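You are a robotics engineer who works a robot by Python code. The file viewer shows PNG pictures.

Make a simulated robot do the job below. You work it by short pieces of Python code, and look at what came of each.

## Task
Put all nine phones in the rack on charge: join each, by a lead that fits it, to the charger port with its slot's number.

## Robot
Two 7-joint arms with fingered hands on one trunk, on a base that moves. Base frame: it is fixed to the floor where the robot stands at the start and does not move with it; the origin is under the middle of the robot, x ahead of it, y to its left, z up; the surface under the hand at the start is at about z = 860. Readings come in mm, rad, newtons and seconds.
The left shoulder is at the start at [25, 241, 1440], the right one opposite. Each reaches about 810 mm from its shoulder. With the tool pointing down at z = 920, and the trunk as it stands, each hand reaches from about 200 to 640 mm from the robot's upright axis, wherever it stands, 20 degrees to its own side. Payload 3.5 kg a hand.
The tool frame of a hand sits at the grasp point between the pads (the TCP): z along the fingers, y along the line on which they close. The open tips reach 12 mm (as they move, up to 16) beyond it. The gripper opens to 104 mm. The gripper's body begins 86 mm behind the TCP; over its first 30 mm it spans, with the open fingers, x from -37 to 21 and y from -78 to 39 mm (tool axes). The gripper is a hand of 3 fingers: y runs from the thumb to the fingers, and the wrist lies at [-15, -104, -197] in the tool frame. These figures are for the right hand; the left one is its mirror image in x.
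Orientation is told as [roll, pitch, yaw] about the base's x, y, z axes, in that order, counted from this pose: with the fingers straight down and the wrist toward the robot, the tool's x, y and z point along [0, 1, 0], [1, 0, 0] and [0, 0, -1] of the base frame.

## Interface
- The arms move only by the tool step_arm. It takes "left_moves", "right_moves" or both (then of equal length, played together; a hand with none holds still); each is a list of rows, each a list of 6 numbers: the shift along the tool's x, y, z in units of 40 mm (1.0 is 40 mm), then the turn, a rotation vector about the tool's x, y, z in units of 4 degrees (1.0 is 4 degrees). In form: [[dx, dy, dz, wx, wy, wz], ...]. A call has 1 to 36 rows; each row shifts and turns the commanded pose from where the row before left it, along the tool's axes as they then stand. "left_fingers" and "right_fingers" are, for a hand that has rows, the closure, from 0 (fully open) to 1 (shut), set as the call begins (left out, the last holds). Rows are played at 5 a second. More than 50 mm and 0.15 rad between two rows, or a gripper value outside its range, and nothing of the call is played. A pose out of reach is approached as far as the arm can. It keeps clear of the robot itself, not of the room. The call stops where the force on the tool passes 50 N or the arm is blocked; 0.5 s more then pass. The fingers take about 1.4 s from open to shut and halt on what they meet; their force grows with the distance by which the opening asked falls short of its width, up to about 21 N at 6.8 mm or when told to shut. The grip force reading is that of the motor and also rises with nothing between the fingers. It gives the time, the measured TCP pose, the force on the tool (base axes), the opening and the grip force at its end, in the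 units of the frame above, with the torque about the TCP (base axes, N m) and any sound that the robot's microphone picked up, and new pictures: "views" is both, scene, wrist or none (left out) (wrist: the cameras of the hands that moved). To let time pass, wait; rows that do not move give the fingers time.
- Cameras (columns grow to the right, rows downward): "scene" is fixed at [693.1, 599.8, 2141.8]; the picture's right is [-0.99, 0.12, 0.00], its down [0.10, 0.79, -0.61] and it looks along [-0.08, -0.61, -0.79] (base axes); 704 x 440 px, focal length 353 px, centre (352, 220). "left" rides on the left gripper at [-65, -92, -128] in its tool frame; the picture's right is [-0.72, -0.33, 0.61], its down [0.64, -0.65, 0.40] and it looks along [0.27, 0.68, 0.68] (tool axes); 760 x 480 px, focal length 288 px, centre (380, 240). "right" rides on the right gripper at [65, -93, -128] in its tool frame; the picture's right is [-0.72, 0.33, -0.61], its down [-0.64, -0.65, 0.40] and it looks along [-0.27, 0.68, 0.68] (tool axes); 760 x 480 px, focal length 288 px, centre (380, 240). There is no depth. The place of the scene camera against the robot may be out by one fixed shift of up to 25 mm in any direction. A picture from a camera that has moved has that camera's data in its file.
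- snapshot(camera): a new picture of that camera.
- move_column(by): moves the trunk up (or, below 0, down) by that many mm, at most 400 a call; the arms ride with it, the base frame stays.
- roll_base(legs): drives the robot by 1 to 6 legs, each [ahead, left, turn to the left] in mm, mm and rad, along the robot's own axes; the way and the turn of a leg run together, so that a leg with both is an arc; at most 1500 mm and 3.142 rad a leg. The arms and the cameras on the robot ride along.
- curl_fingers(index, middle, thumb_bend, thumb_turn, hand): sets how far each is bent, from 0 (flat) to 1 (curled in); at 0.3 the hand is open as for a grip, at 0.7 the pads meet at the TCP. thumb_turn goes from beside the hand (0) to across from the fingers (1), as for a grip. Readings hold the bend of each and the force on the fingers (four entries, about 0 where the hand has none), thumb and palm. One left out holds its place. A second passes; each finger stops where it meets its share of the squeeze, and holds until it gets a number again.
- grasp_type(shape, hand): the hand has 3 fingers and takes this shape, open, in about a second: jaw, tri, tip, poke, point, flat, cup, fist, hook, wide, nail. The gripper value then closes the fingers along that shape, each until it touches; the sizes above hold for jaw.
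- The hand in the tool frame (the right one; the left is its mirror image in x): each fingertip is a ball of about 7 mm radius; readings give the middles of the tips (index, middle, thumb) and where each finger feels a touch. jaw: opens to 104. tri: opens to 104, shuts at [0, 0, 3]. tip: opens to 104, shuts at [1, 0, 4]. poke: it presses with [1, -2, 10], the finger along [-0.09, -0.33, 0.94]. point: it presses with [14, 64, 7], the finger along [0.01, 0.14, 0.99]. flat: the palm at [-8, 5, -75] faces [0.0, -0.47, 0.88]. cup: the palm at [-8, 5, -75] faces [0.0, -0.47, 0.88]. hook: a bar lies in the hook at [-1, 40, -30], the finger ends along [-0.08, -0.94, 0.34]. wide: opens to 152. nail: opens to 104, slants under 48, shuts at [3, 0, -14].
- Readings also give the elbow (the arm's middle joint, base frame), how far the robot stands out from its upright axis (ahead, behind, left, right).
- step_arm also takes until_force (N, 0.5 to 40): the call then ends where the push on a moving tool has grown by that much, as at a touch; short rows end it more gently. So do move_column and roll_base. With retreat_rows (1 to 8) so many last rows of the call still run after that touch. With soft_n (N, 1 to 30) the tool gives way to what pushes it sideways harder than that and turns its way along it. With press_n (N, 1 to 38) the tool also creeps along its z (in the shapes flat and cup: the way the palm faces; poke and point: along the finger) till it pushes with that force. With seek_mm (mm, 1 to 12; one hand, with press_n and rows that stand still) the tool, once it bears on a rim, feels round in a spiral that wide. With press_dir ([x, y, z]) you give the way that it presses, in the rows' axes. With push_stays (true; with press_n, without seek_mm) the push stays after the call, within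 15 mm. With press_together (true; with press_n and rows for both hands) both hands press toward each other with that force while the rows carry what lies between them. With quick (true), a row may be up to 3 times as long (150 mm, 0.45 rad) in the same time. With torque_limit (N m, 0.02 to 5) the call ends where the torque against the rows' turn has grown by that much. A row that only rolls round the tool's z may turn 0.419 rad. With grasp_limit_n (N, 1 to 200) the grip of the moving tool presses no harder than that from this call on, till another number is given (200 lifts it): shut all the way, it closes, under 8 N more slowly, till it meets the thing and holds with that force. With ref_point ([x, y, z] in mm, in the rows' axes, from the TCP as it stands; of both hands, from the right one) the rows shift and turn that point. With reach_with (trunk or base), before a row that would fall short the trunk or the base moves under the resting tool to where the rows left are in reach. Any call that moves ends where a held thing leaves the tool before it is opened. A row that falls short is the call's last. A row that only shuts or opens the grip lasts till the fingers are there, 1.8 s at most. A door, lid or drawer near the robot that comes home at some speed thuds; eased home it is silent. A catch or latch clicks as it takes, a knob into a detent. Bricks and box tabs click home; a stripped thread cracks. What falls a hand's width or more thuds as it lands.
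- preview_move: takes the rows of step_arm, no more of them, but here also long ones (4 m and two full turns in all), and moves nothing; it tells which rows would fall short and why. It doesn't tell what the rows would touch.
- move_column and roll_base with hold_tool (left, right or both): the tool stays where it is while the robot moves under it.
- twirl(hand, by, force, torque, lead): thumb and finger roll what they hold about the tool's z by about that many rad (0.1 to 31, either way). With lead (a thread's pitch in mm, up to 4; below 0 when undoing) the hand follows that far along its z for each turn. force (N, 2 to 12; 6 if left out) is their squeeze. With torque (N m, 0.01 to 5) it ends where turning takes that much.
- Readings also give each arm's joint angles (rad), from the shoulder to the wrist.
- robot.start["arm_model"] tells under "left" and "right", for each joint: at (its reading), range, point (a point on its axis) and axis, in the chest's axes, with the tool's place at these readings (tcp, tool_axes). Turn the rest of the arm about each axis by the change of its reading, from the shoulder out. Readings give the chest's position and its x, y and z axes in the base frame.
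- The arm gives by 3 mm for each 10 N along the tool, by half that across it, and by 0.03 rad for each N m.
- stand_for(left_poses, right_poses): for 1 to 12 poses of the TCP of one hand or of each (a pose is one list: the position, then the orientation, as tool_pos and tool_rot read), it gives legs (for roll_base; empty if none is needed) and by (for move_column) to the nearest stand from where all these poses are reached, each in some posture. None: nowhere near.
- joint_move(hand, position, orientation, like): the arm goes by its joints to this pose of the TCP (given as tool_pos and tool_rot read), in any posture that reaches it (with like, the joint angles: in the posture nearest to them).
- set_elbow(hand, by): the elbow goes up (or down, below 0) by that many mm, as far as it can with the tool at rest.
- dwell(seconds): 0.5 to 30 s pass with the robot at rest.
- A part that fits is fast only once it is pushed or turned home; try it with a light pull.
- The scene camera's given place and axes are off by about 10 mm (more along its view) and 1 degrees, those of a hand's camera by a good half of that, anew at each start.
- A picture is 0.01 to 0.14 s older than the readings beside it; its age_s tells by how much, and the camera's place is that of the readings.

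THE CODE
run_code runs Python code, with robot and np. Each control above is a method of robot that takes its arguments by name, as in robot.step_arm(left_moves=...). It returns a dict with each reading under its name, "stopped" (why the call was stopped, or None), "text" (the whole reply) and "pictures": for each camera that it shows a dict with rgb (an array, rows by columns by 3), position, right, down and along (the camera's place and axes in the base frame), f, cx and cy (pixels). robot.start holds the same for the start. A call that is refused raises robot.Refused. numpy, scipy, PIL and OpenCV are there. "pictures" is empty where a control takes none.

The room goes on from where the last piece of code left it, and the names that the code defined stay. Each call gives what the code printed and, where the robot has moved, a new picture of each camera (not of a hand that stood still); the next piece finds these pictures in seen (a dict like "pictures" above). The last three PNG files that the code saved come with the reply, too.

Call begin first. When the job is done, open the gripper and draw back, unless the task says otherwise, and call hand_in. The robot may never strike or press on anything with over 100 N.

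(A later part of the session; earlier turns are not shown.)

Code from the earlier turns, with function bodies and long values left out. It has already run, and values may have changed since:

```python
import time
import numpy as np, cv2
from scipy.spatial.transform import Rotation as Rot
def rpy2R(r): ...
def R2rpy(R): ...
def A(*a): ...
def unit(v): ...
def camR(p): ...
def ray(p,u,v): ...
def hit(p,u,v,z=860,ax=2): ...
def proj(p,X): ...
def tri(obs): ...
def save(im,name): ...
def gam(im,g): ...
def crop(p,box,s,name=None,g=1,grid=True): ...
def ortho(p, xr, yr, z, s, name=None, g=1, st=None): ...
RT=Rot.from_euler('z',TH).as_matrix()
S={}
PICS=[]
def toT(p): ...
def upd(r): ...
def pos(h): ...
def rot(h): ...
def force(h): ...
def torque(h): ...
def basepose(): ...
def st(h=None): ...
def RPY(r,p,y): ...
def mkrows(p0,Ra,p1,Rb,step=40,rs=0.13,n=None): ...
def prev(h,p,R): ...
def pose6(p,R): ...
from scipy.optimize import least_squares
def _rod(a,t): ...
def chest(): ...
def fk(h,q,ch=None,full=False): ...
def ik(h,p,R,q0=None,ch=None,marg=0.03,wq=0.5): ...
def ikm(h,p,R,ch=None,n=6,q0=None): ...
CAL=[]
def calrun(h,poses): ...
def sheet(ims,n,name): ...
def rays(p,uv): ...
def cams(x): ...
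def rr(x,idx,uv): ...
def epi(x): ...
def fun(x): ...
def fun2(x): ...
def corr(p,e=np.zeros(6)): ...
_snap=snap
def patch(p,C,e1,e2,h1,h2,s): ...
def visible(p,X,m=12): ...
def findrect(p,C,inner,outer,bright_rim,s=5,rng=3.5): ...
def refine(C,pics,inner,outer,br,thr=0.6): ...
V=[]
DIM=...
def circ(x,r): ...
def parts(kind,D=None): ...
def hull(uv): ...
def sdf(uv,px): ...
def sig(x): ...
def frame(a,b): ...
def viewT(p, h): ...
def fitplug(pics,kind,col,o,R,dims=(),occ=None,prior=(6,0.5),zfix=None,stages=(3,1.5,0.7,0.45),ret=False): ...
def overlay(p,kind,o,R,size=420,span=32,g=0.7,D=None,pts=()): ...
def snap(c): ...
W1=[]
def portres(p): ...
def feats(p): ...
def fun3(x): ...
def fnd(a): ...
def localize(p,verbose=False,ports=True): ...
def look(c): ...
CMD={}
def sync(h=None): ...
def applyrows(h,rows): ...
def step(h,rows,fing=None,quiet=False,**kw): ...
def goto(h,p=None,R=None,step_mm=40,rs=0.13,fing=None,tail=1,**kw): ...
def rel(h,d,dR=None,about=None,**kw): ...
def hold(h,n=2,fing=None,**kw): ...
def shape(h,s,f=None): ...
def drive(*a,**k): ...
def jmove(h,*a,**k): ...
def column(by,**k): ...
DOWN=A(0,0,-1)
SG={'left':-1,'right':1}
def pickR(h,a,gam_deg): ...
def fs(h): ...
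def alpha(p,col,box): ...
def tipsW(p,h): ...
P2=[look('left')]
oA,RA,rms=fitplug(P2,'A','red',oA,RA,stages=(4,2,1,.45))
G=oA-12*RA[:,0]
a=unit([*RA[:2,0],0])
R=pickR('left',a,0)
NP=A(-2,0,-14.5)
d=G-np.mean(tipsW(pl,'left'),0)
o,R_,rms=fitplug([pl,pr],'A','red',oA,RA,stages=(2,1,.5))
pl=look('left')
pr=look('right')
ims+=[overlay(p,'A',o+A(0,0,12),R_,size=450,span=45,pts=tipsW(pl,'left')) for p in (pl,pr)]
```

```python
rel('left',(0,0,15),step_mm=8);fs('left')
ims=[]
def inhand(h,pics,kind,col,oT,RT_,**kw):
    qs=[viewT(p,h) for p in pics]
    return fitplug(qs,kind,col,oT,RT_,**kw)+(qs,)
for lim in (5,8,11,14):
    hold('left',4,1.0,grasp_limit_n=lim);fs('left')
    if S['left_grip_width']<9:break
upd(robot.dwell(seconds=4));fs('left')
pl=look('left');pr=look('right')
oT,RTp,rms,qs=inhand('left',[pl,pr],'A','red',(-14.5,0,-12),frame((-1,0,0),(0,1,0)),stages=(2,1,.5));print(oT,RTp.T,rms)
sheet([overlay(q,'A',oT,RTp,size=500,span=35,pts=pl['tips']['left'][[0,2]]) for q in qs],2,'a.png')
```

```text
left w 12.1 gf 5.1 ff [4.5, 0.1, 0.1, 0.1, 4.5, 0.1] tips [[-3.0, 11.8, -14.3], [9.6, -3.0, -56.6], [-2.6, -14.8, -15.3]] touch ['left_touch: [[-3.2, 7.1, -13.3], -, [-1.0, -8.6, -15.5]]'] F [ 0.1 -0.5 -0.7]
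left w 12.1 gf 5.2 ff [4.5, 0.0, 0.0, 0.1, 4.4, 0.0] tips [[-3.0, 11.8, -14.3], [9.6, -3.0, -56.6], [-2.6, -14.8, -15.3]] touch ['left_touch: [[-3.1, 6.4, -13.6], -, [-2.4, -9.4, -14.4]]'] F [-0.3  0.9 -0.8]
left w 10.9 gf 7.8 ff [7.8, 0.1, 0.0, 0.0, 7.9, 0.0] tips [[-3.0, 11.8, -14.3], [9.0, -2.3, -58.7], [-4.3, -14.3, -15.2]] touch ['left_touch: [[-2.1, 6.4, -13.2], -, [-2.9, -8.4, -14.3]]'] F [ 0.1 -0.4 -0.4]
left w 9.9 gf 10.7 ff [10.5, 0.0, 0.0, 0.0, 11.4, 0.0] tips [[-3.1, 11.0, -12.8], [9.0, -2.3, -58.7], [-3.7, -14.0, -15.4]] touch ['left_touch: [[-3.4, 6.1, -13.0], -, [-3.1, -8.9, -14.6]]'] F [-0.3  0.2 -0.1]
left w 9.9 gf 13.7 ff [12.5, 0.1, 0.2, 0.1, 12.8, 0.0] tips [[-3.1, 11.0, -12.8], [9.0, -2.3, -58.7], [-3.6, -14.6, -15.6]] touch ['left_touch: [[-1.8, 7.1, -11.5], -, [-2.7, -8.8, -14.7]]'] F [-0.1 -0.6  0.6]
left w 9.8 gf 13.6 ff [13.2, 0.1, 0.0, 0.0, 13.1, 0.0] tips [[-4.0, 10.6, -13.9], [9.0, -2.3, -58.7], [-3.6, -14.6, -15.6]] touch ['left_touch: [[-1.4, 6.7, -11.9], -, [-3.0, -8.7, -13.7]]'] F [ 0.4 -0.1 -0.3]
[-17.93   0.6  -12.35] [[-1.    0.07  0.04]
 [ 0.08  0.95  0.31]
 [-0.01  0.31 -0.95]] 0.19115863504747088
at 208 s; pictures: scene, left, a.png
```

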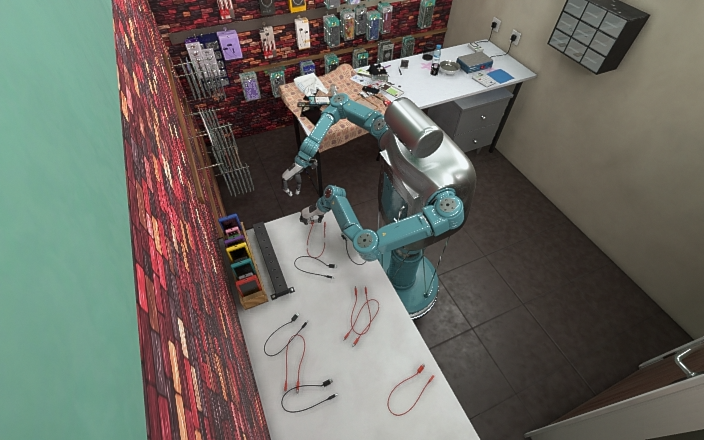

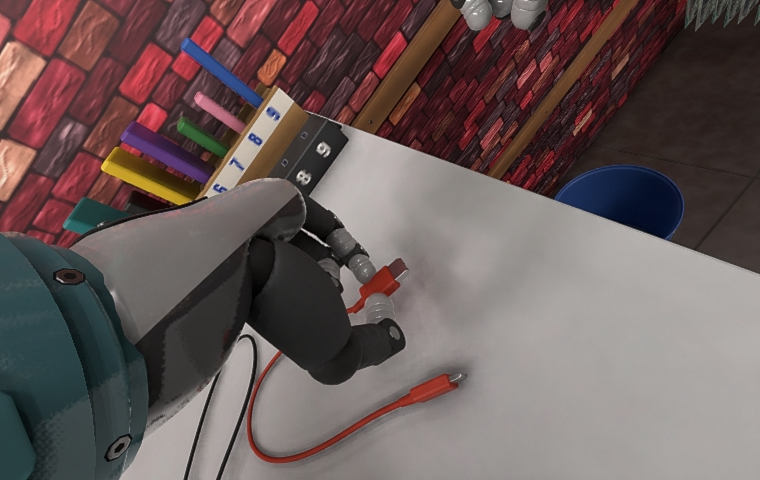

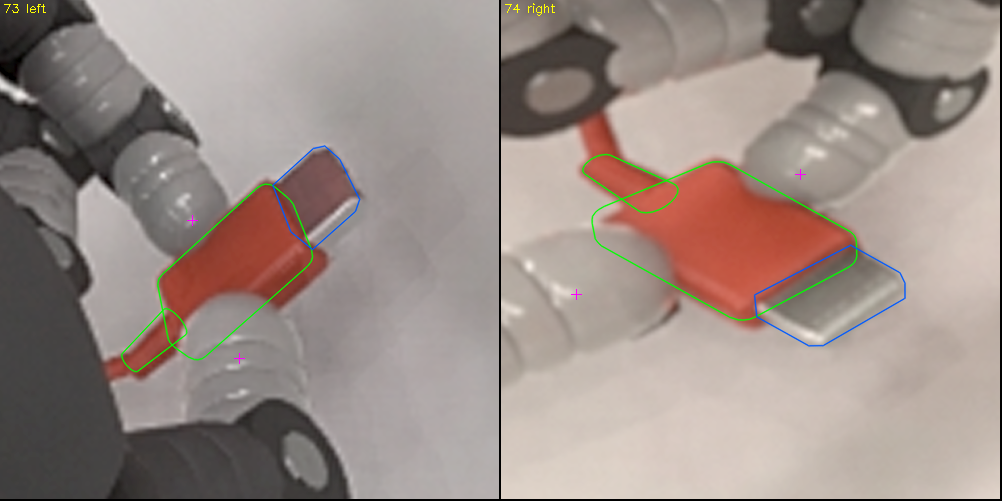

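```python
lib=r'''
from scipy.ndimage import map_coordinates, gaussian_filter1d
def caps(p,hands=('left','right')):
    # capsules (a,b,r) of fingers, in the frame in which the picture's camera is given
    out=[]
    for h in hands:
        if 'hands' not in p or 'tips' not in p:continue
        tp,tR=p['hands'][h];T=p['tips'][h];sh=p.get('shapes',{}).get(h,'tip');m=SG[h]
        if sh=='nail':di,dt=A(.15*m,.85,-.5),A(0,-1,0)
        else:di,dt=A(.1*m,.42,-.9),A(0,-.7,-.7)
        L=[(T[0],T[0]+18*di,7.8),(T[2],T[2]+24*dt,9.8),(T[2]+24*dt,A(0,-38,-42) if sh=='nail' else A(0,-36,-42),11.5),(A(3*m,-38,-48),A(5*m,-30,-75),19)]
        if sh in('tri','jaw'):L.append((T[1],T[1]+25*A(0,.42,-.9),7.8))
        for a,b,r in L:
            a=tp+tR@a;b=tp+tR@b
            if 'toT' in p:o,R=p['toT'];a=R.T@(a-o);b=R.T@(b-o)
            out.append((a,b,r))
    return out
def occl(ip,p,px,X):
    m=np.zeros(len(px),bool);d=rays(p,px);o=p['position'];dist=np.linalg.norm(X-o)
    for a,b,r in caps(p):
        for t in np.linspace(0,1,7):
            c=a+(b-a)*t-o;s=d@c
            m|=((c@c-s*s)<r*r)&(s>0)&(s<dist+14)
    return m
def viewT(p,h):
    tp,tR=p['hands'][h];q=dict(p);q['position']=tR.T@(p['position']-tp)
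    for k in('right','down','along'):q[k]=tR.T@p[k]
    q['toT']=(tp,tR)
    return q
def snap(c):
    p=corr(_snap(c));p['hands']={h:(pos(h),rot(h)) for h in('left','right')};p['tips']={h:np.array(S[h+'_fingertips']) for h in('left','right')};p['shapes']={h:S[h+'_shape'] for h in('left','right')};return p
def edgefit(pics,kind,col,o,R,dims=(),rngs=(4,3,2,1.5,1.5),prior=(5,0.4),occ=occl,shift=0.0,tipw=0.7,ret=False,extra=None):
    D=dict(DIM[kind]);o=np.array(o,float);R=np.array(R,float);o0=o.copy();Ra=R.copy();D0=dict(D);sh=np.zeros((len(pics),2))
    ims=[p['rgb'].astype(np.float32) for p in pics]
    for rg in rngs:
        PT=parts(kind,D);obs=[]
        for ip,p in enumerate(pics):
            UV=[proj(p,o+x@R.T)+sh[ip] for x in PT];front=(p['position']-o)@R[:,0]>0
            for k in range(3):
                hi=cv2.convexHull(UV[k].astype(np.float32),returnPoints=False)[:,0];h=UV[k][hi];h2=np.roll(h,-1,0);hi2=np.roll(hi,-1)
                ln=np.linalg.norm(h2-h,axis=1);cs=np.r_[0,np.cumsum(ln)];s=np.arange(0.3,cs[-1],1.2);j=np.searchsorted(cs,s)-1;t=(s-cs[j])/ln[j]
                px=h[j]+(h2[j]-h[j])*t[:,None];e=(h2[j]-h[j])/ln[j,None];n=np.c_[e[:,1],-e[:,0]]
                if ((px-h.mean(0))*n).sum()<0:n=-n
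                ok=(px[:,0]>5)&(px[:,0]<754)&(px[:,1]>5)&(px[:,1]<474)
                if k==0:
                    ok&=sdf(UV[2],px)>1.2
                    if front:ok&=sdf(UV[1],px)>0.8
                elif k==1:
                    if not front:ok&=sdf(UV[0],px)>1.2
                else:
                    ok&=sdf(UV[0],px)>1.2
                    ax=unit(proj(p,o-40*R[:,0])-proj(p,o-20*R[:,0]));ok&=abs(n@ax)<0.4
                if occ is not None:ok&=~occ(ip,p,px-sh[ip],o-R[:,0]*D['L']/2)
                if not ok.any():continue
                px,n,j,t=px[ok],n[ok],j[ok],t[ok];tt=np.arange(-rg-2,rg+2.01,0.25);Q=px[:,None]+n[:,None]*tt[None,:,None];tg=np.stack([-n[:,1],n[:,0]],1)[:,None]
                pr=np.mean([np.stack([map_coordinates(ims[ip][...,c],[(Q+w*tg)[...,1],(Q+w*tg)[...,0]],order=1,mode='nearest') for c in range(3)],-1) for w in(-.6,0,.6)],0)
                g=gaussian_filter1d(pr,2.0,axis=1,order=1,mode='nearest')*4
                if k==1:G=np.linalg.norm(g,axis=2)/1.73;g0=14
                elif col=='red':G=-(g[...,0]-g[...,1]);g0=22
                else:
                    ins=np.roll(pr.mean(2),6,axis=1);G=g.mean(2)*sig((95-ins)/10);g0=18
                pk=(G>=np.roll(G,1,1))&(G>=np.roll(G,-1,1))&(abs(tt)<=rg)[None]
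                sc=np.where(pk,G*np.exp(-tt**2/(2*(0.8*rg)**2)),-1);m=sc.argmax(1);ii=np.arange(len(m));m=np.clip(m,1,len(tt)-2)
                a,b,c=G[ii,m-1],G[ii,m],G[ii,m+1];off=tt[m]+0.25*np.clip(0.5*(a-c)/(a-2*b+c-1e-6),-1,1)
                w=np.clip(b/g0,0,1)*(sc.max(1)>0.3*g0)*(tipw if k==1 else 1)
                obs.append((ip,k,hi[j],hi2[j],t,px+n*off[:,None],n,w))
        nd=len(dims)
        def f(x,raw=False):
            o2=o+x[:3];R2=R@Rot.from_rotvec(x[3:6]/20).as_matrix();D2=dict(D)
            for i,k in enumerate(dims):D2[k]=D[k]+x[6+i]
            P2=[o2+y@R2.T for y in (parts(kind,D2) if nd else PT)];res=[];s2=sh+x[6+nd:].reshape(-1,2) if shift else sh
            for ip,k,i1,i2,t,tg,n,w in obs:
                r=((proj(pics[ip],P2[k][i1]*(1-t[:,None])+P2[k][i2]*t[:,None])+s2[ip]-tg)*n).sum(1)
                res.append(r[w>0.3] if raw else w*np.sign(r)*np.sqrt(np.log1p((r/(0.25*rg))**2)))
            if raw:return np.concatenate(res)
            res.append((o2-o0)/prior[0]);res.append(Rot.from_matrix(Ra.T@R2).as_rotvec()/prior[1]);res.append([(D2[k]-D0[k])*.5 for k in dims])
            if shift:res.append(s2.ravel()/shift*1.5)
            if extra:res.append(extra(o2,R2))
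            return np.concatenate(res)
        def jac(x):
            f0=f(x);return np.array([(f(x+0.01*e)-f0)/0.01 for e in np.eye(len(x))]).T
        s=least_squares(f,np.zeros(6+nd+(2*len(pics) if shift else 0)),jac=jac,max_nfev=10);x=s.x;rr_=f(x,True)
        o=o+x[:3];R=R@Rot.from_rotvec(x[3:6]/20).as_matrix()
        for i,k in enumerate(dims):D[k]+=x[6+i]
        if shift:sh=sh+x[6+nd:].reshape(-1,2)
    info=dict(n=len(rr_),med=round(float(np.median(abs(rr_))),2),good=int((abs(rr_)<0.5).sum()))
    if shift:info['sh']=sh.round(1).tolist()
    if dims:info['D']={k:round(float(D[k]),2) for k in dims}
    return o,R,info
'''
open('lib6.py','w').write(lib); exec(lib)
t0=time.time();ims=[]
for kind,col,o,R,pics in [('A','red',(592.1,-560.9,868.7),frame((-.35,-.94,0.03),(.91,-.33,.27)),W1),('C','red',(547.6,-547.5,867.7),frame((-.34,-.94,0),(.37,-.14,.92)),W1),
   ('A','black',(494,-448,868),frame((.13,-1,0),(.9,.16,.39)),[V[2],V[3],W1[3],W1[4],W1[5]]),('A','black',(586.5,-315,865),frame((-.83,.55,0),(0.55,.83,0)),[V[0],V[1],CAL[6],W1[5],PICS[51]]),('B','black',(613.6,-272.5,865),frame((-.81,.59,0),(0,1,0)),[V[0],V[1],CAL[6],W1[5],PICS[51]])]:
    dims=('L','W','T','r','l','w','t','b0','b1') if kind!='B' else ('L','W','r','l','w','b0','b1')
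    o,R,info=edgefit(pics,kind,col,o,R,dims=dims,occ=None);print(kind,col,o,R.T,info,round(time.time()-t0))
    ims+=[overlay(p,kind,o,R,D={**DIM[kind],**info['D']},size=280,span=26) for p in pics[-5:]]
sheet(ims,5,'a.png')
```

```text
A red [ 592.1  -561.1   868.35] [[-0.35 -0.94  0.02]
 [ 0.88 -0.32  0.36]
 [-0.33  0.15  0.93]] {'n': 855, 'med': 0.12, 'good': 817, 'D': {'L': 23.46, 'W': 15.46, 'T': 6.95, 'r': 2.27, 'l': 8.1, 'w': 11.61, 't': 0.53, 'b0': 2.62, 'b1': 2.0}} 2
C red [ 547.6  -547.49  867.62] [[-0.34 -0.94  0.  ]
 [ 0.39 -0.14  0.91]
 [-0.85  0.31  0.42]] {'n': 837, 'med': 0.14, 'good': 820, 'D': {'L': 23.67, 'W': 11.94, 'T': 7.12, 'r': 2.24, 'l': 6.56, 'w': 8.36, 't': 2.67, 'b0': 2.8, 'b1': 2.01}} 3
A black [ 493.69 -448.41  866.43] [[ 0.11 -0.99  0.02]
 [ 0.97  0.11  0.21]
 [-0.21 -0.    0.98]] {'n': 592, 'med': 0.1, 'good': 568, 'D': {'L': 23.75, 'W': 15.79, 'T': 7.93, 'r': 2.06, 'l': 7.68, 'w': 11.96, 't': 4.01, 'b0': 2.9, 'b1': 2.2}} 4
A black [ 586.69 -315.84  867.07] [[-0.84  0.54 -0.01]
 [ 0.53  0.81 -0.25]
 [-0.12 -0.21 -0.97]] {'n': 604, 'med': 0.14, 'good': 546, 'D': {'L': 23.67, 'W': 16.07, 'T': 7.13, 'r': 2.26, 'l': 7.9, 'w': 8.13, 't': 6.41, 'b0': 2.86, 'b1': 2.06}} 6
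B black [ 614.6  -273.25  867.71] [[-0.81  0.59  0.03]
 [ 0.59  0.81 -0.03]
 [-0.04 -0.01 -1.  ]] {'n': 444, 'med': 0.16, 'good': 401, 'D': {'L': 23.0, 'W': 9.09, 'r': 2.35, 'l': 9.74, 'w': 2.38, 'b0': 2.81, 'b1': 2.11}} 7
at 208 s; pictures: a.png
```

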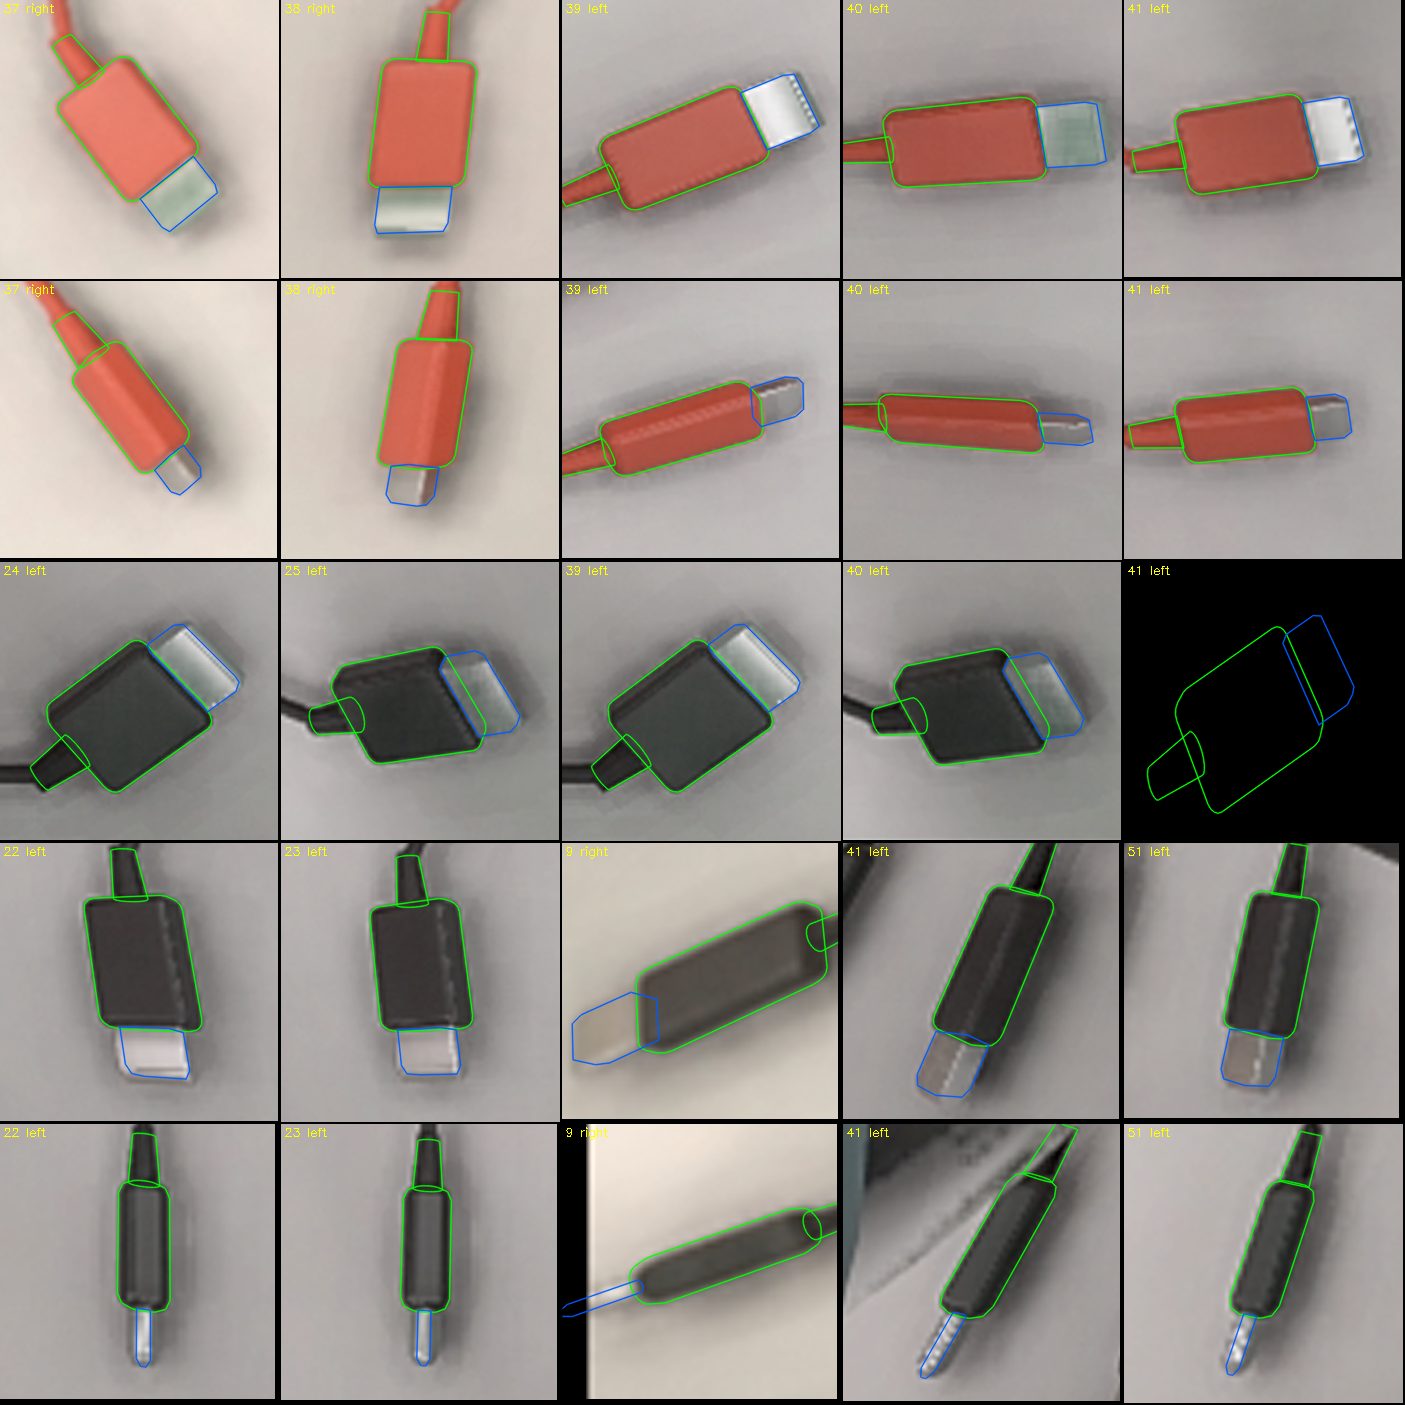

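```python
DIM['A'].update(L=23.7,W=15.8,T=7.6,r=2.1,l=8.5,w=12,t=4.5,b0=2.8,b1=2.05)
DIM['C'].update(L=23.7,W=12.0,T=7.1,r=2.2,l=6.6,w=8.3,t=2.6,b0=2.8,b1=2.05)
DIM['B'].update(L=23.3,W=9.0,T=9.0,r=2.3,l=9.7,w=4.3,t=4.3,b0=2.8,b1=2.05)
ZT=860.6
oT,RTp,info=edgefit([viewT(p,'left') for p in (pl,pr)],'A','red',(-17.9,-1,-12.3),frame((-1,0.07,0.04),(0,1,0.1)),shift=1.0);print(oT,RTp.T,info)
ims=[overlay(viewT(p,'left'),'A',oT,RTp,size=400,span=30) for p in (pl,pr)]
hold('left',2,1.0,grasp_limit_n=11)
goto('right',(620,-760,1000),RPY(0,0,0))
goto('left',(600,-510,1020),RPY(-30,0,-10),step_mm=15,rs=0.06);fs('left')
goto('left',(600,-480,1220),RPY(-75,0,0),step_mm=15,rs=0.06);fs('left')
q,e=ik('left',A(600,-480,1370),RPY(-90,0,0));print(q,e)
goto('left',(600,-480,1370),RPY(-90,0,0),step_mm=15,rs=0.06);fs('left')
upd(robot.dwell(seconds=3));sheet(ims,2,'a.png');st()
```

```text
[-17.3    1.01 -10.64] [[-1.    0.07 -0.02]
 [ 0.07  0.99  0.08]
 [ 0.02  0.08 -1.  ]] {'n': 203, 'med': 0.17, 'good': 165, 'sh': [[1.5, -0.9], [-1.2, -0.4]]}
left w 9.8 gf 10.7 ff [11.2, 0.0, 0.0, 0.0, 11.2, 0.1] tips [[-2.8, 10.6, -13.4], [9.0, -2.3, -58.7], [-1.4, -14.6, -14.0]] touch ['left_touch: [[-0.6, 6.2, -11.2], -, [-2.2, -9.4, -14.1]]'] F [-0.6  0.4  0.4]
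left w 10.1 gf 10.9 ff [10.4, 0.1, 0.0, 0.1, 10.4, 0.0] tips [[-2.9, 11.2, -13.5], [9.0, -2.3, -58.7], [-2.8, -15.0, -13.7]] touch ['left_touch: [[-0.3, 5.4, -11.1], -, [-2.8, -9.3, -13.5]]'] F [-0.3 -0.1 -0.7]
[ 1.44  0.29 -0.62  2.06  0.83 -1.12  2.11] 0.000518314566682016
left w 10.6 gf 11.1 ff [11.3, 0.1, 0.0, 0.0, 11.6, 0.0] tips [[-4.1, 10.9, -15.0], [9.0, -2.3, -58.7], [-4.2, -15.5, -14.9]] touch ['left_touch: [[-2.8, 7.3, -11.8], -, [-4.7, -8.4, -14.4]]'] F [-0.3  0.3  0.2]
left p [ 601.52 -479.27 1368.7 ] rpy [-90.   -0.2  -0.2] F [ 1.  -0.2  0.4] w 10.6 gf 11.3 q [ 1.43  0.28 -0.61  2.05  0.84 -1.12  2.09]
right p [ 620.39 -759.99 1000.1 ] rpy [-0.1 -0.1 -0. ] F [ 0.1 -0.4  0. ] w 12.4 gf 0.0 q [ 1.28  1.32 -1.06  2.13  1.07 -1.24  0.81]
base [ 137.73 -416.37   -0.01] chest [ 185.99 -417.43 1192.7 ] t 220.9 stopped None
at 221 s; pictures: scene, right, left, a.png
```

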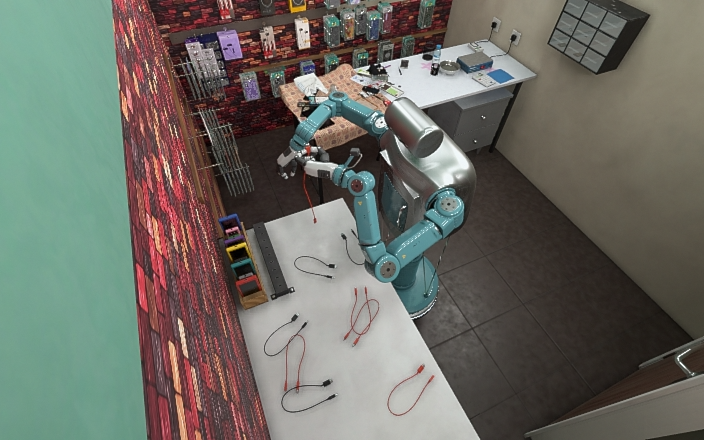

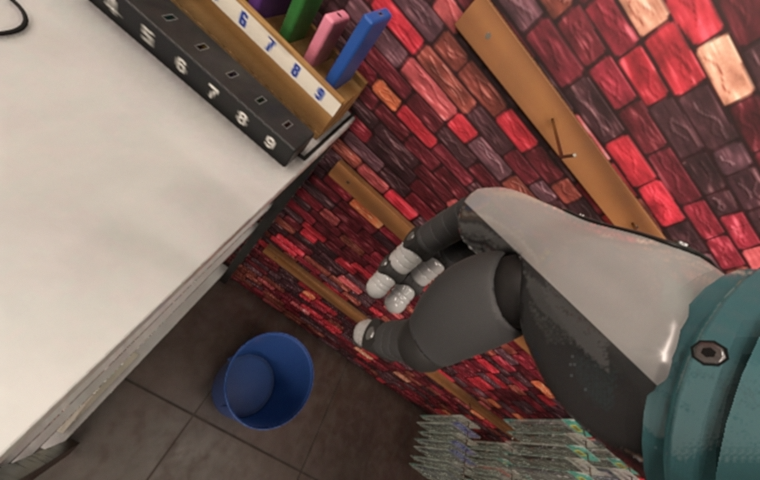

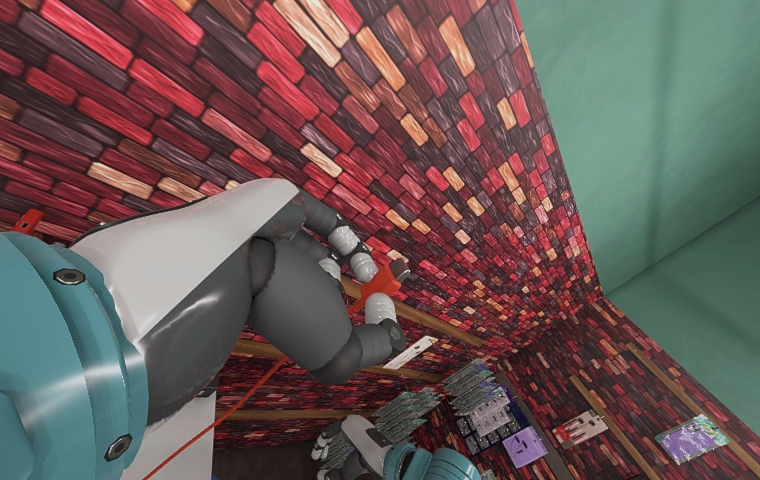

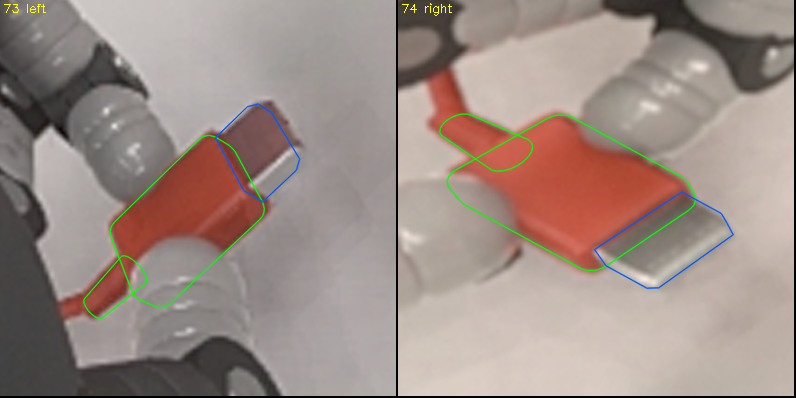

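```python
shape('right','tip',0.72)
goto('right',(620,-600,960),RPY(25,0,0),tail=3);D1=[look('right')]
goto('right',(680,-570,960),RPY(25,0,40),tail=3);D1.append(look('right'))
upd(robot.dwell(seconds=1));D1.append(look('right'))
print([p['nloc'] for p in D1])
sheet([p['rgb'] for p in D1],2,'a.png')
```

```text
[242, 194, 199]
at 229 s; pictures: scene, right, a.png
```

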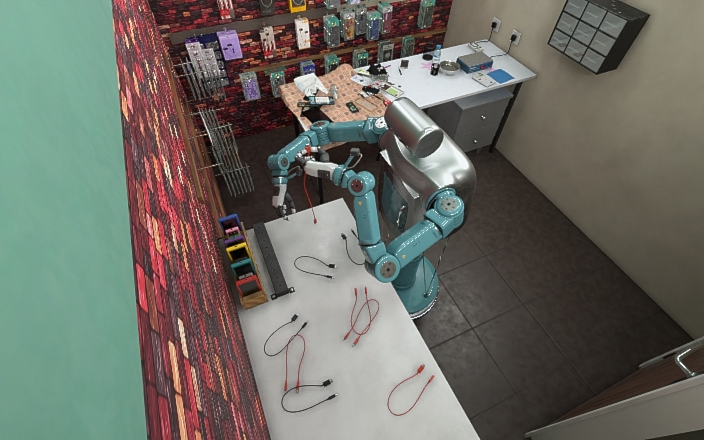

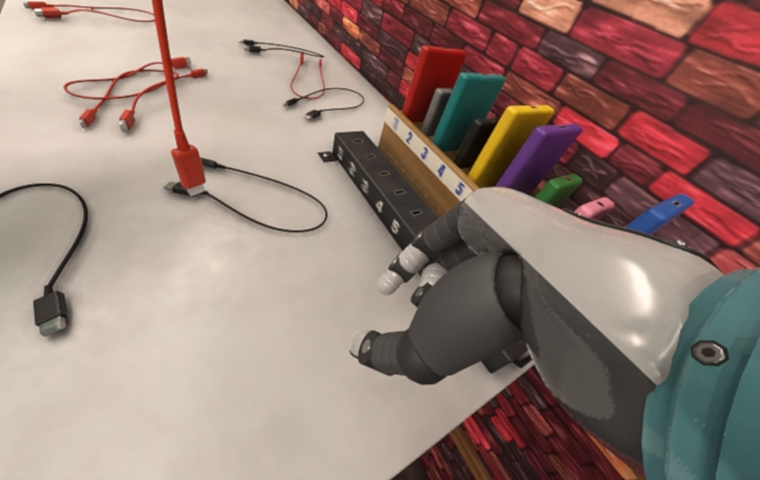

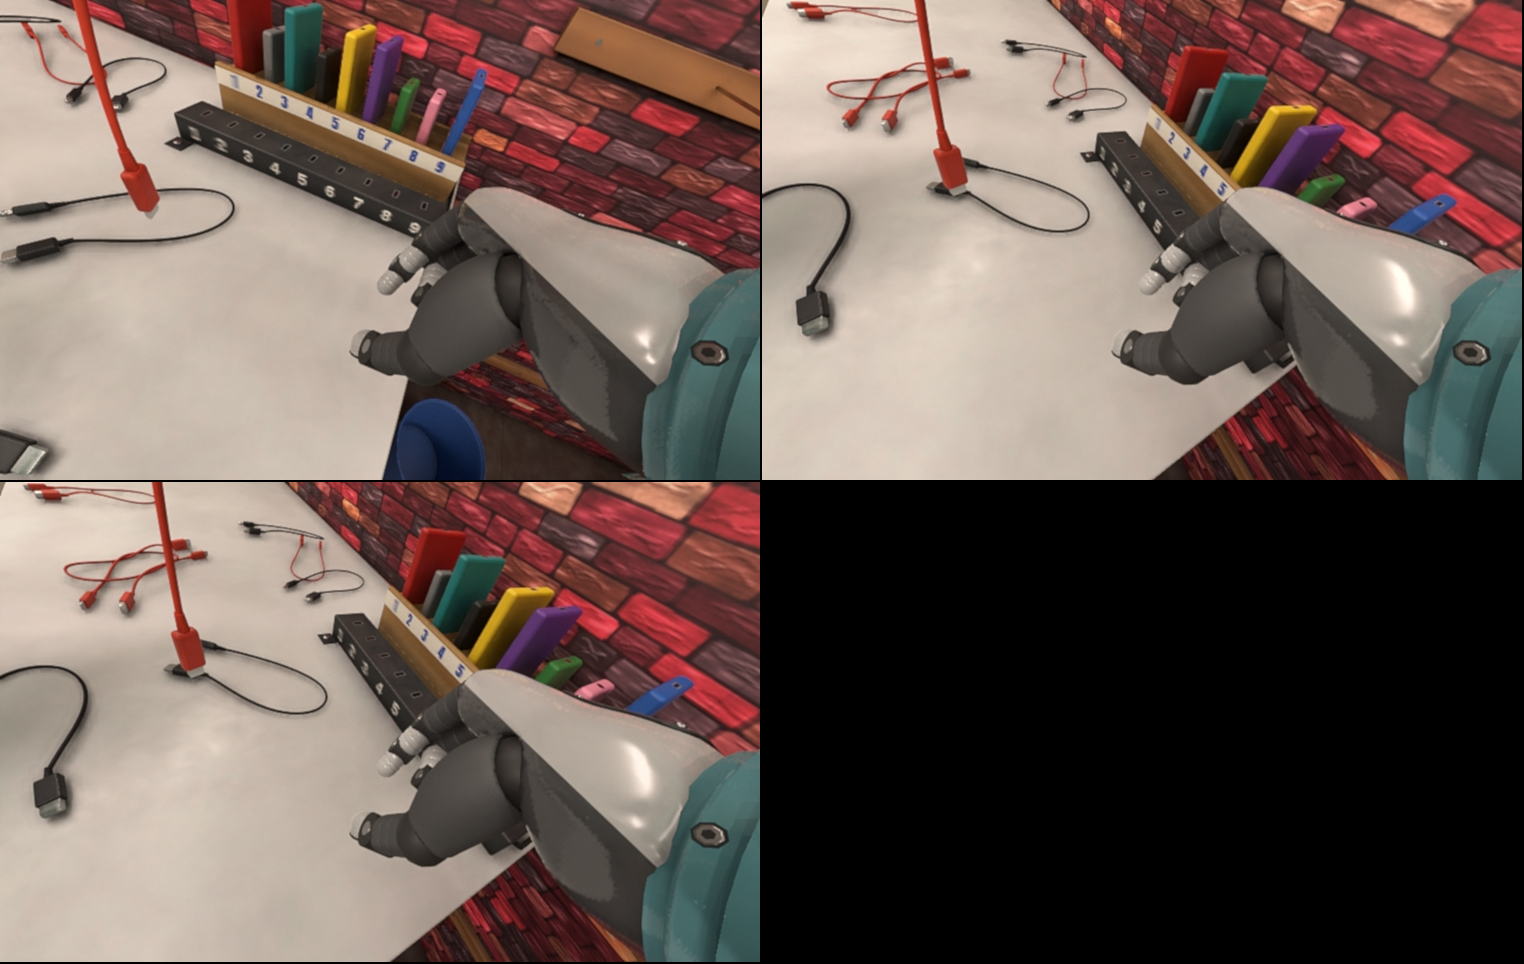

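```python
lib=r'''
def mask(p,col):
    im=p['rgb'].astype(int)
    if col=='red':return ((im[...,0]-im[...,1]>55)&(abs(im[...,1]-im[...,2])<35)&(im[...,1]>=im[...,2]-6)).astype(np.uint8)
    return ((im.mean(2)<88)&(im.max(2)-im.min(2)<22)).astype(np.uint8)
def coarse(pics,kind,col,c0,a0,rad=(50,50,50),cone=25,step_=3.0):
    # search for a plug body: centre near c0, axis near a0
    ms=[cv2.GaussianBlur(mask(p,col).astype(np.float32),(0,0),1.0) for p in pics]
    hw={'A':3.0,'C':2.8,'B':3.0}[kind];ow={'A':12,'C':10,'B':9}[kind]
    def samp(m,uv):
        u=np.round(uv[...,0]).astype(int);v=np.round(uv[...,1]).astype(int);ok=(u>=0)&(u<760)&(v>=0)&(v<480)
        return np.where(ok,m[np.clip(v,0,479),np.clip(u,0,759)],0.3)
    def score(C,a):
        s=0
        for p,m in zip(pics,ms):
            n=unit(np.cross(a,np.array(c0)-p['position']))
            ins=np.array([a*t+n*k*hw for t in(-9,-4.5,0,4.5,9) for k in(-1,0,1)]+[a*-16,a*-19])
            out=np.array([a*t+n*k*ow for t in(-8,0,8) for k in(-1,1)]+[a*19,a*23,a*27,a*-22+n*6,a*-22-n*6])
            s=s+samp(m,proj(p,C[:,None]+ins)).mean(1)-0.8*samp(m,proj(p,C[:,None]+out)).mean(1)
        return s/len(pics)
    g=np.stack(np.meshgrid(*[np.arange(-r,r+.1,step_) for r in rad]),-1).reshape(-1,3)+c0
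    pre=sum(samp(m,proj(p,g)) for p,m in zip(pics,ms))/len(pics);g=g[pre>min(0.6,pre.max()-0.1)]
    a0=unit(a0);e1=unit(np.cross(a0,[.3,.5,.81]));e2=np.cross(a0,e1);best=(-9,)
    for i in np.arange(-cone,cone+.1,12.5):
        for j in np.arange(-cone,cone+.1,12.5):
            if np.hypot(i,j)>cone+3:continue
            a=Rot.from_rotvec(np.radians(i*e1+j*e2)).apply(a0);s=score(g,a)-0.001*np.hypot(i,j)-0.0005*np.linalg.norm(g-c0,axis=1);k=s.argmax()
            if s[k]>best[0]:best=(s[k],g[k],a)
    return best
def fitall(pics,kind,col,o,a,rolls=None,b0=None,**kw):
    a=unit(a);b0=unit(np.cross(a,[.3,.5,.81])) if b0 is None else b0;res=[]
    for r in rolls or ((0,45,90,135) if kind!='B' else (0,45)):
        try:
            o2,R2,i2=edgefit(pics,kind,col,o,frame(a,Rot.from_rotvec(np.radians(r)*a).apply(b0)),rngs=(6,4,3,2,1.5,1.5),prior=(6,0.8),**kw);res.append((i2['good'],o2,R2,i2))
        except Exception as e:print('fit fail',e)
    res.sort(key=lambda x:-x[0]);res[0][3]['alt']=[x[0] for x in res]
    return res[0][1:]
def findplug(pics,kind,col,c0,a0,rad=(50,50,50),cone=25,**kw):
    s,c,a=coarse(pics,kind,col,np.array(c0,float),a0,rad,cone);o,R,info=fitall(pics,kind,col,c+12*a,a,**kw);info['coarse']=round(float(s),2);return o,R,info
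def show(pics,kind,o,R,name='a.png',size=380,span=32,n=None,**kw): sheet([overlay(p,kind,o,R,size=size,span=span,**kw) for p in pics],n or len(pics),name)
def both():
    a,b=look('left'),look('right')
    for p in(a,b):p['hands']={'left':a['vt'],'right':b['vt']}
    return a,b
'''
open('lib7.py','w').write(lib); exec(lib)
t0=time.time()
oC,RC,info=findplug(D1[:2],'C','red',(600,-480,965),DOWN,shift=1.0);print(oC,RC.T,info,time.time()-t0)
show(D1,'C',oC,RC)
```

```text
[ 605.27 -466.09  986.21] [[ 0.   -0.01 -1.  ]
 [-0.91 -0.43  0.  ]
 [-0.43  0.91 -0.01]] {'n': 283, 'med': 0.19, 'good': 245, 'sh': [[1.2, 0.5], [-2.3, -0.8]], 'alt': [245, 245, 243, 240], 'coarse': 0.98} 2.4173240661621094
at 229 s; pictures: a.png
```

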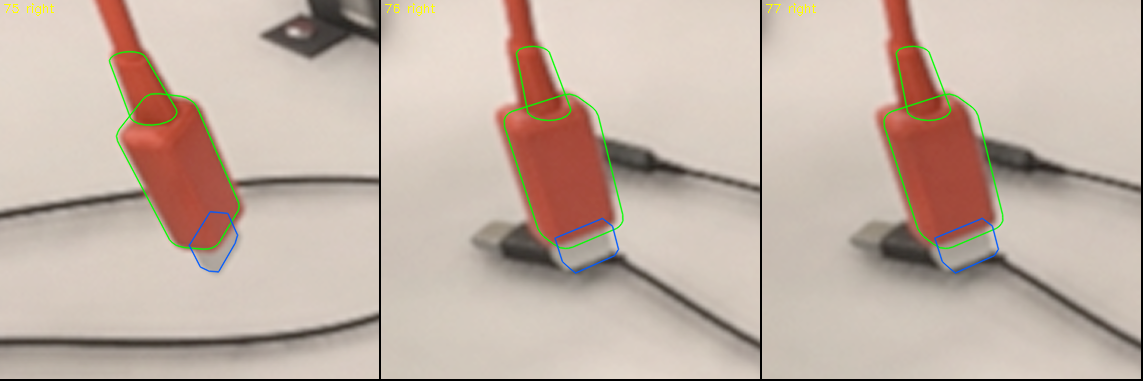

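```python
lib=r'''
def insR(h,yaw,al):
    y=A(np.cos(np.radians(yaw)),np.sin(np.radians(yaw)),0);x0=np.cross(y,DOWN);a=np.radians(al)*SG[h]
    return np.c_[x0*np.cos(a)-DOWN*np.sin(a),y,DOWN*np.cos(a)+x0*np.sin(a)]
def pinT(h): return A(0.5*SG[h],-1.5,4.0)
def yawof(b,near=0,per=180): return (np.degrees(np.arctan2(b[1],b[0]))-near+per/2)%per-per/2+near
def elbow(h): return RT.T@np.array(S[h+'_elbow'])
'''
open('lib8.py','w').write(lib); exec(lib)
h='right';R=insR(h,yawof(RC[:,1]),25);G=oC-16*RC[:,0];side=np.cross(R[:,1],DOWN)*SG[h]
print(ik(h,G-R@pinT(h),R))
goto(h,G-R@pinT(h)-side*70,R,tail=2);a=look(h)
goto(h,G-R@pinT(h)-side*25,R,step_mm=15,tail=5);b=look(h)
o2,R2,info=edgefit([b],'C','red',oC,RC,prior=(1.5,0.1),rngs=(6,4,2,1.5));print(o2,R2.T,info)
o3,R3,info=edgefit([a,b],'C','red',oC,RC,prior=(2,0.1),rngs=(6,4,2,1.5),shift=1);print(o3,R3.T,info)
print(b['vt'][0]+b['vt'][1]@pinT(h)+side*25,G)
show([a,b],'C',o2,R2,span=45,size=500,pts=tipsW(b,h))
```

```text
(array([ 1.24,  0.7 , -1.04,  2.03,  1.16, -1.17,  0.9 ]), np.float64(0.0035053404637000875))
[ 606.11 -465.95  986.03] [[ 0.02  0.02 -1.  ]
 [-0.88 -0.48 -0.03]
 [-0.48  0.88  0.  ]] {'n': 58, 'med': 0.22, 'good': 45}
[ 606.15 -465.25  984.83] [[ 0.01  0.01 -1.  ]
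 [-0.89 -0.45 -0.02]
 [-0.45  0.89  0.  ]] {'n': 130, 'med': 0.23, 'good': 108, 'sh': [[-0.7, 0.1], [0.9, 0.1]]}
[ 605.03 -466.54 1003.13] [ 605.25 -465.95 1002.21]
at 232 s; pictures: scene, right, a.png
```

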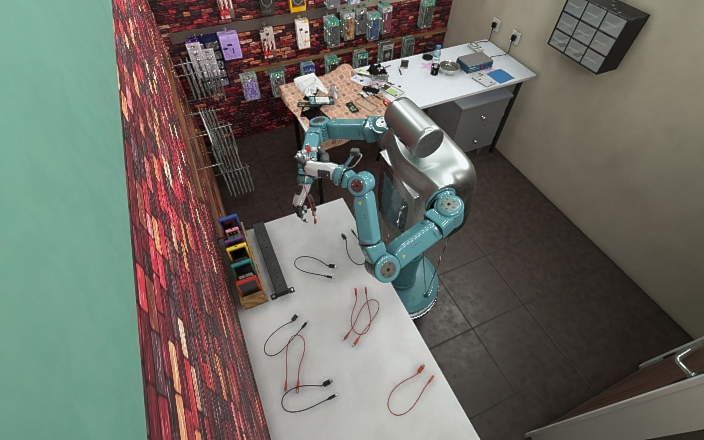

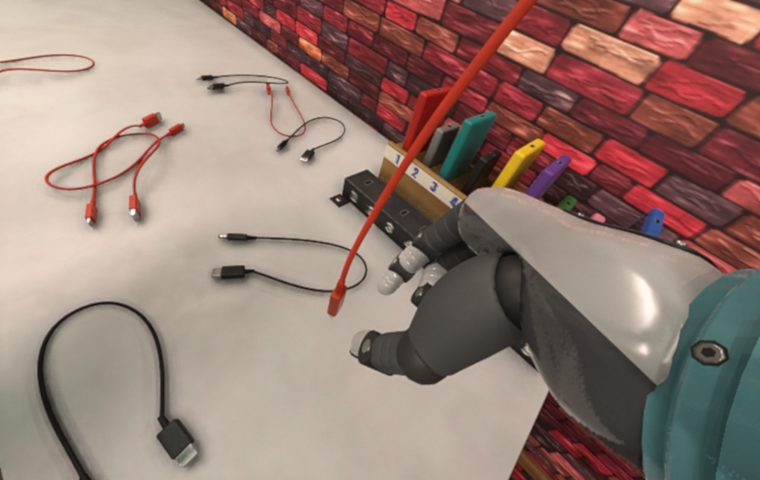

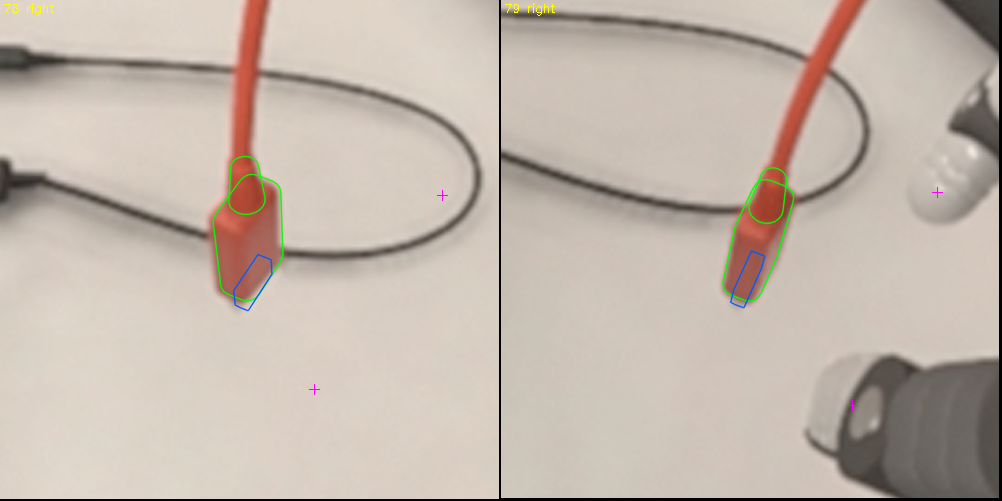

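```python
G=o2-15.5*R2[:,0]
d=G-(b['vt'][0]+b['vt'][1]@pinT(h));print(d)
rel(h,d,step_mm=8,tail=3);c=look(h)
hold(h,4,1.0,grasp_limit_n=5);fs(h);d1=look(h)
hold(h,3,1.0,grasp_limit_n=11);fs(h);d2=look(h)
show([c,d1,d2],'C',o2,R2,span=35,size=450,pts=tipsW(d2,h))
```

```text
[-9.88 22.95 -1.6 ]
right w 8.9 gf 4.9 ff [4.1, 0.0, 0.1, 0.0, 4.2, 0.0] tips [[1.5, 9.2, 2.7], [-9.3, -2.7, -54.3], [-0.3, -12.2, 2.7]] touch ['right_touch: [[-0.2, 4.2, 3.6], -, [0.5, -8.0, 3.5]]'] F [ 0.8 -0.3  0.7]
right w 9.3 gf 10.8 ff [9.9, 0.0, 0.0, 0.0, 10.0, 0.0] tips [[1.5, 9.2, 2.7], [-9.1, -2.3, -57.6], [0.0, -12.3, 2.4]] touch ['right_touch: [[0.0, 4.5, 3.2], -, [1.0, -6.8, 3.1]]'] F [-0.7 -0.1 -0.5]
at 236 s; pictures: scene, right, a.png
```

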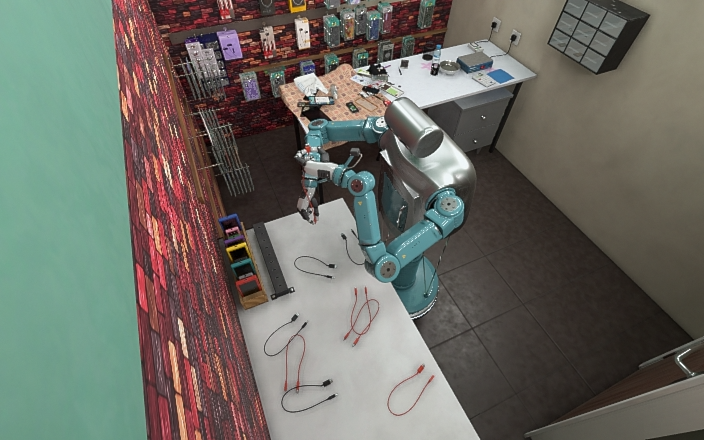

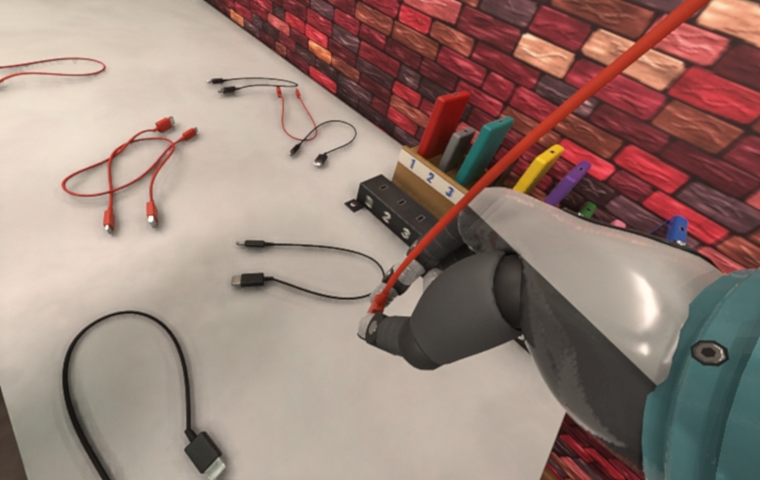

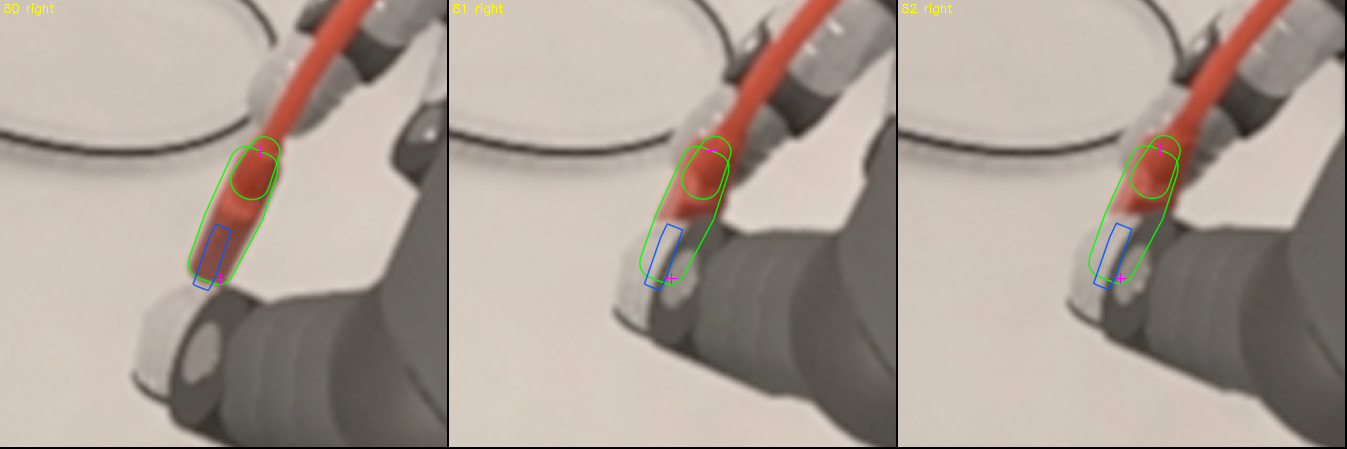

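```python
lib=r'''
def goto2(pl_,Rl,pr_,Rr_,step_mm=25,rs=0.09,tail=1,**kw):
    T={'left':(CMD['left'][0] if pl_ is None else A(*pl_),CMD['left'][1] if Rl is None else Rl),'right':(CMD['right'][0] if pr_ is None else A(*pr_),CMD['right'][1] if Rr_ is None else Rr_)}
    n=max(len(mkrows(*CMD[h],*T[h],step_mm,rs)) for h in T)
    rows={h:mkrows(*CMD[h],*T[h],n=n)+[[0]*6]*tail for h in T}
    for i in range(0,n+tail,36):
        r=upd(robot.step_arm(left_moves=rows['left'][i:i+36],right_moves=rows['right'][i:i+36],**kw))
        for h in T:applyrows(h,rows[h][i:i+36])
        if r['stopped']:print('STOP',r['stopped'][:200]);sync();return r
    for h in T:
        d=pos(h)-T[h][0];da=Rot.from_matrix(rot(h)@T[h][1].T).as_rotvec()
        if np.linalg.norm(d)>4 or np.linalg.norm(da)>0.03:print('goto off',h,d,da.round(3))
    return r
'''
open('lib9.py','w').write(lib); exec(lib)
print(ik('right',A(600,-480,1380),RPY(90,0,0)),ik('left',A(600,-390,1140),RPY(-90,0,0)))
goto2((600,-340,1260),RPY(-90,0,0),(600,-500,1080),RPY(50,0,10));fs('right')
goto2((600,-340,1180),RPY(-90,0,0),(600,-490,1260),RPY(85,0,0));fs('right')
goto2((600,-400,1140),RPY(-90,0,0),(600,-480,1380),RPY(90,0,0));fs('right');fs('left');st()
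```

```text
(array([ 1.53,  0.82, -0.66,  2.1 ,  1.32, -0.81,  2.  ]), np.float64(0.0037785161605343965)) (array([ 0.72,  0.77, -0.65,  2.28,  0.77, -0.49,  1.86]), np.float64(0.002337092689464617))
right w 9.3 gf 10.7 ff [9.8, 0.1, 0.1, 0.0, 10.0, 0.0] tips [[1.5, 9.2, 2.7], [-9.1, -2.3, -57.6], [0.0, -12.3, 2.4]] touch ['right_touch: [[0.1, 5.2, 2.4], -, [1.3, -7.5, 2.9]]'] F [-0.6 -0.   0.8]
right w 9.3 gf 11.2 ff [9.9, 0.1, 0.1, 0.0, 10.0, 0.1] tips [[1.5, 9.2, 2.7], [-9.1, -2.3, -57.6], [0.0, -12.3, 2.4]] touch ['right_touch: [[-0.1, 4.6, 3.6], -, [2.0, -6.7, 2.7]]'] F [ 0.2 -0.1  0. ]
right w 9.3 gf 10.9 ff [10.5, 0.0, 0.1, 0.1, 10.1, 0.0] tips [[1.5, 9.2, 2.7], [-9.1, -2.3, -57.6], [0.1, -10.1, 2.2]] touch ['right_touch: [[0.1, 5.1, 2.3], -, [1.0, -5.9, 2.5]]'] F [-0.1  1.3 -3.8]
left w 9.5 gf 11.0 ff [9.8, 0.0, 0.1, 0.0, 13.2, 0.0] tips [[-2.8, 10.6, -14.0], [9.0, -2.3, -58.7], [-4.0, -14.7, -14.3]] touch ['left_touch: [[-1.7, 6.1, -12.1], -, [-3.2, -10.3, -11.6]]'] F [-0.2 -1.   2.8]
left p [ 600.42 -399.73 1139.8 ] rpy [-90.1  -0.2  -0.2] F [-0.2 -1.   2.8] w 9.5 gf 11.0 q [ 0.62  0.59 -0.5   2.27  0.87 -0.65  1.64]
right p [ 600.75 -479.77 1378.5 ] rpy [89.9  0.1  0.2] F [-0.1  1.3 -3.8] w 9.3 gf 10.9 q [ 1.56  0.83 -0.69  2.09  1.33 -0.8   2.  ]
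base [ 137.73 -416.37   -0.01] chest [ 186.62 -418.13 1190.3 ] t 241.4 stopped None
at 241 s; pictures: scene, right, left
```

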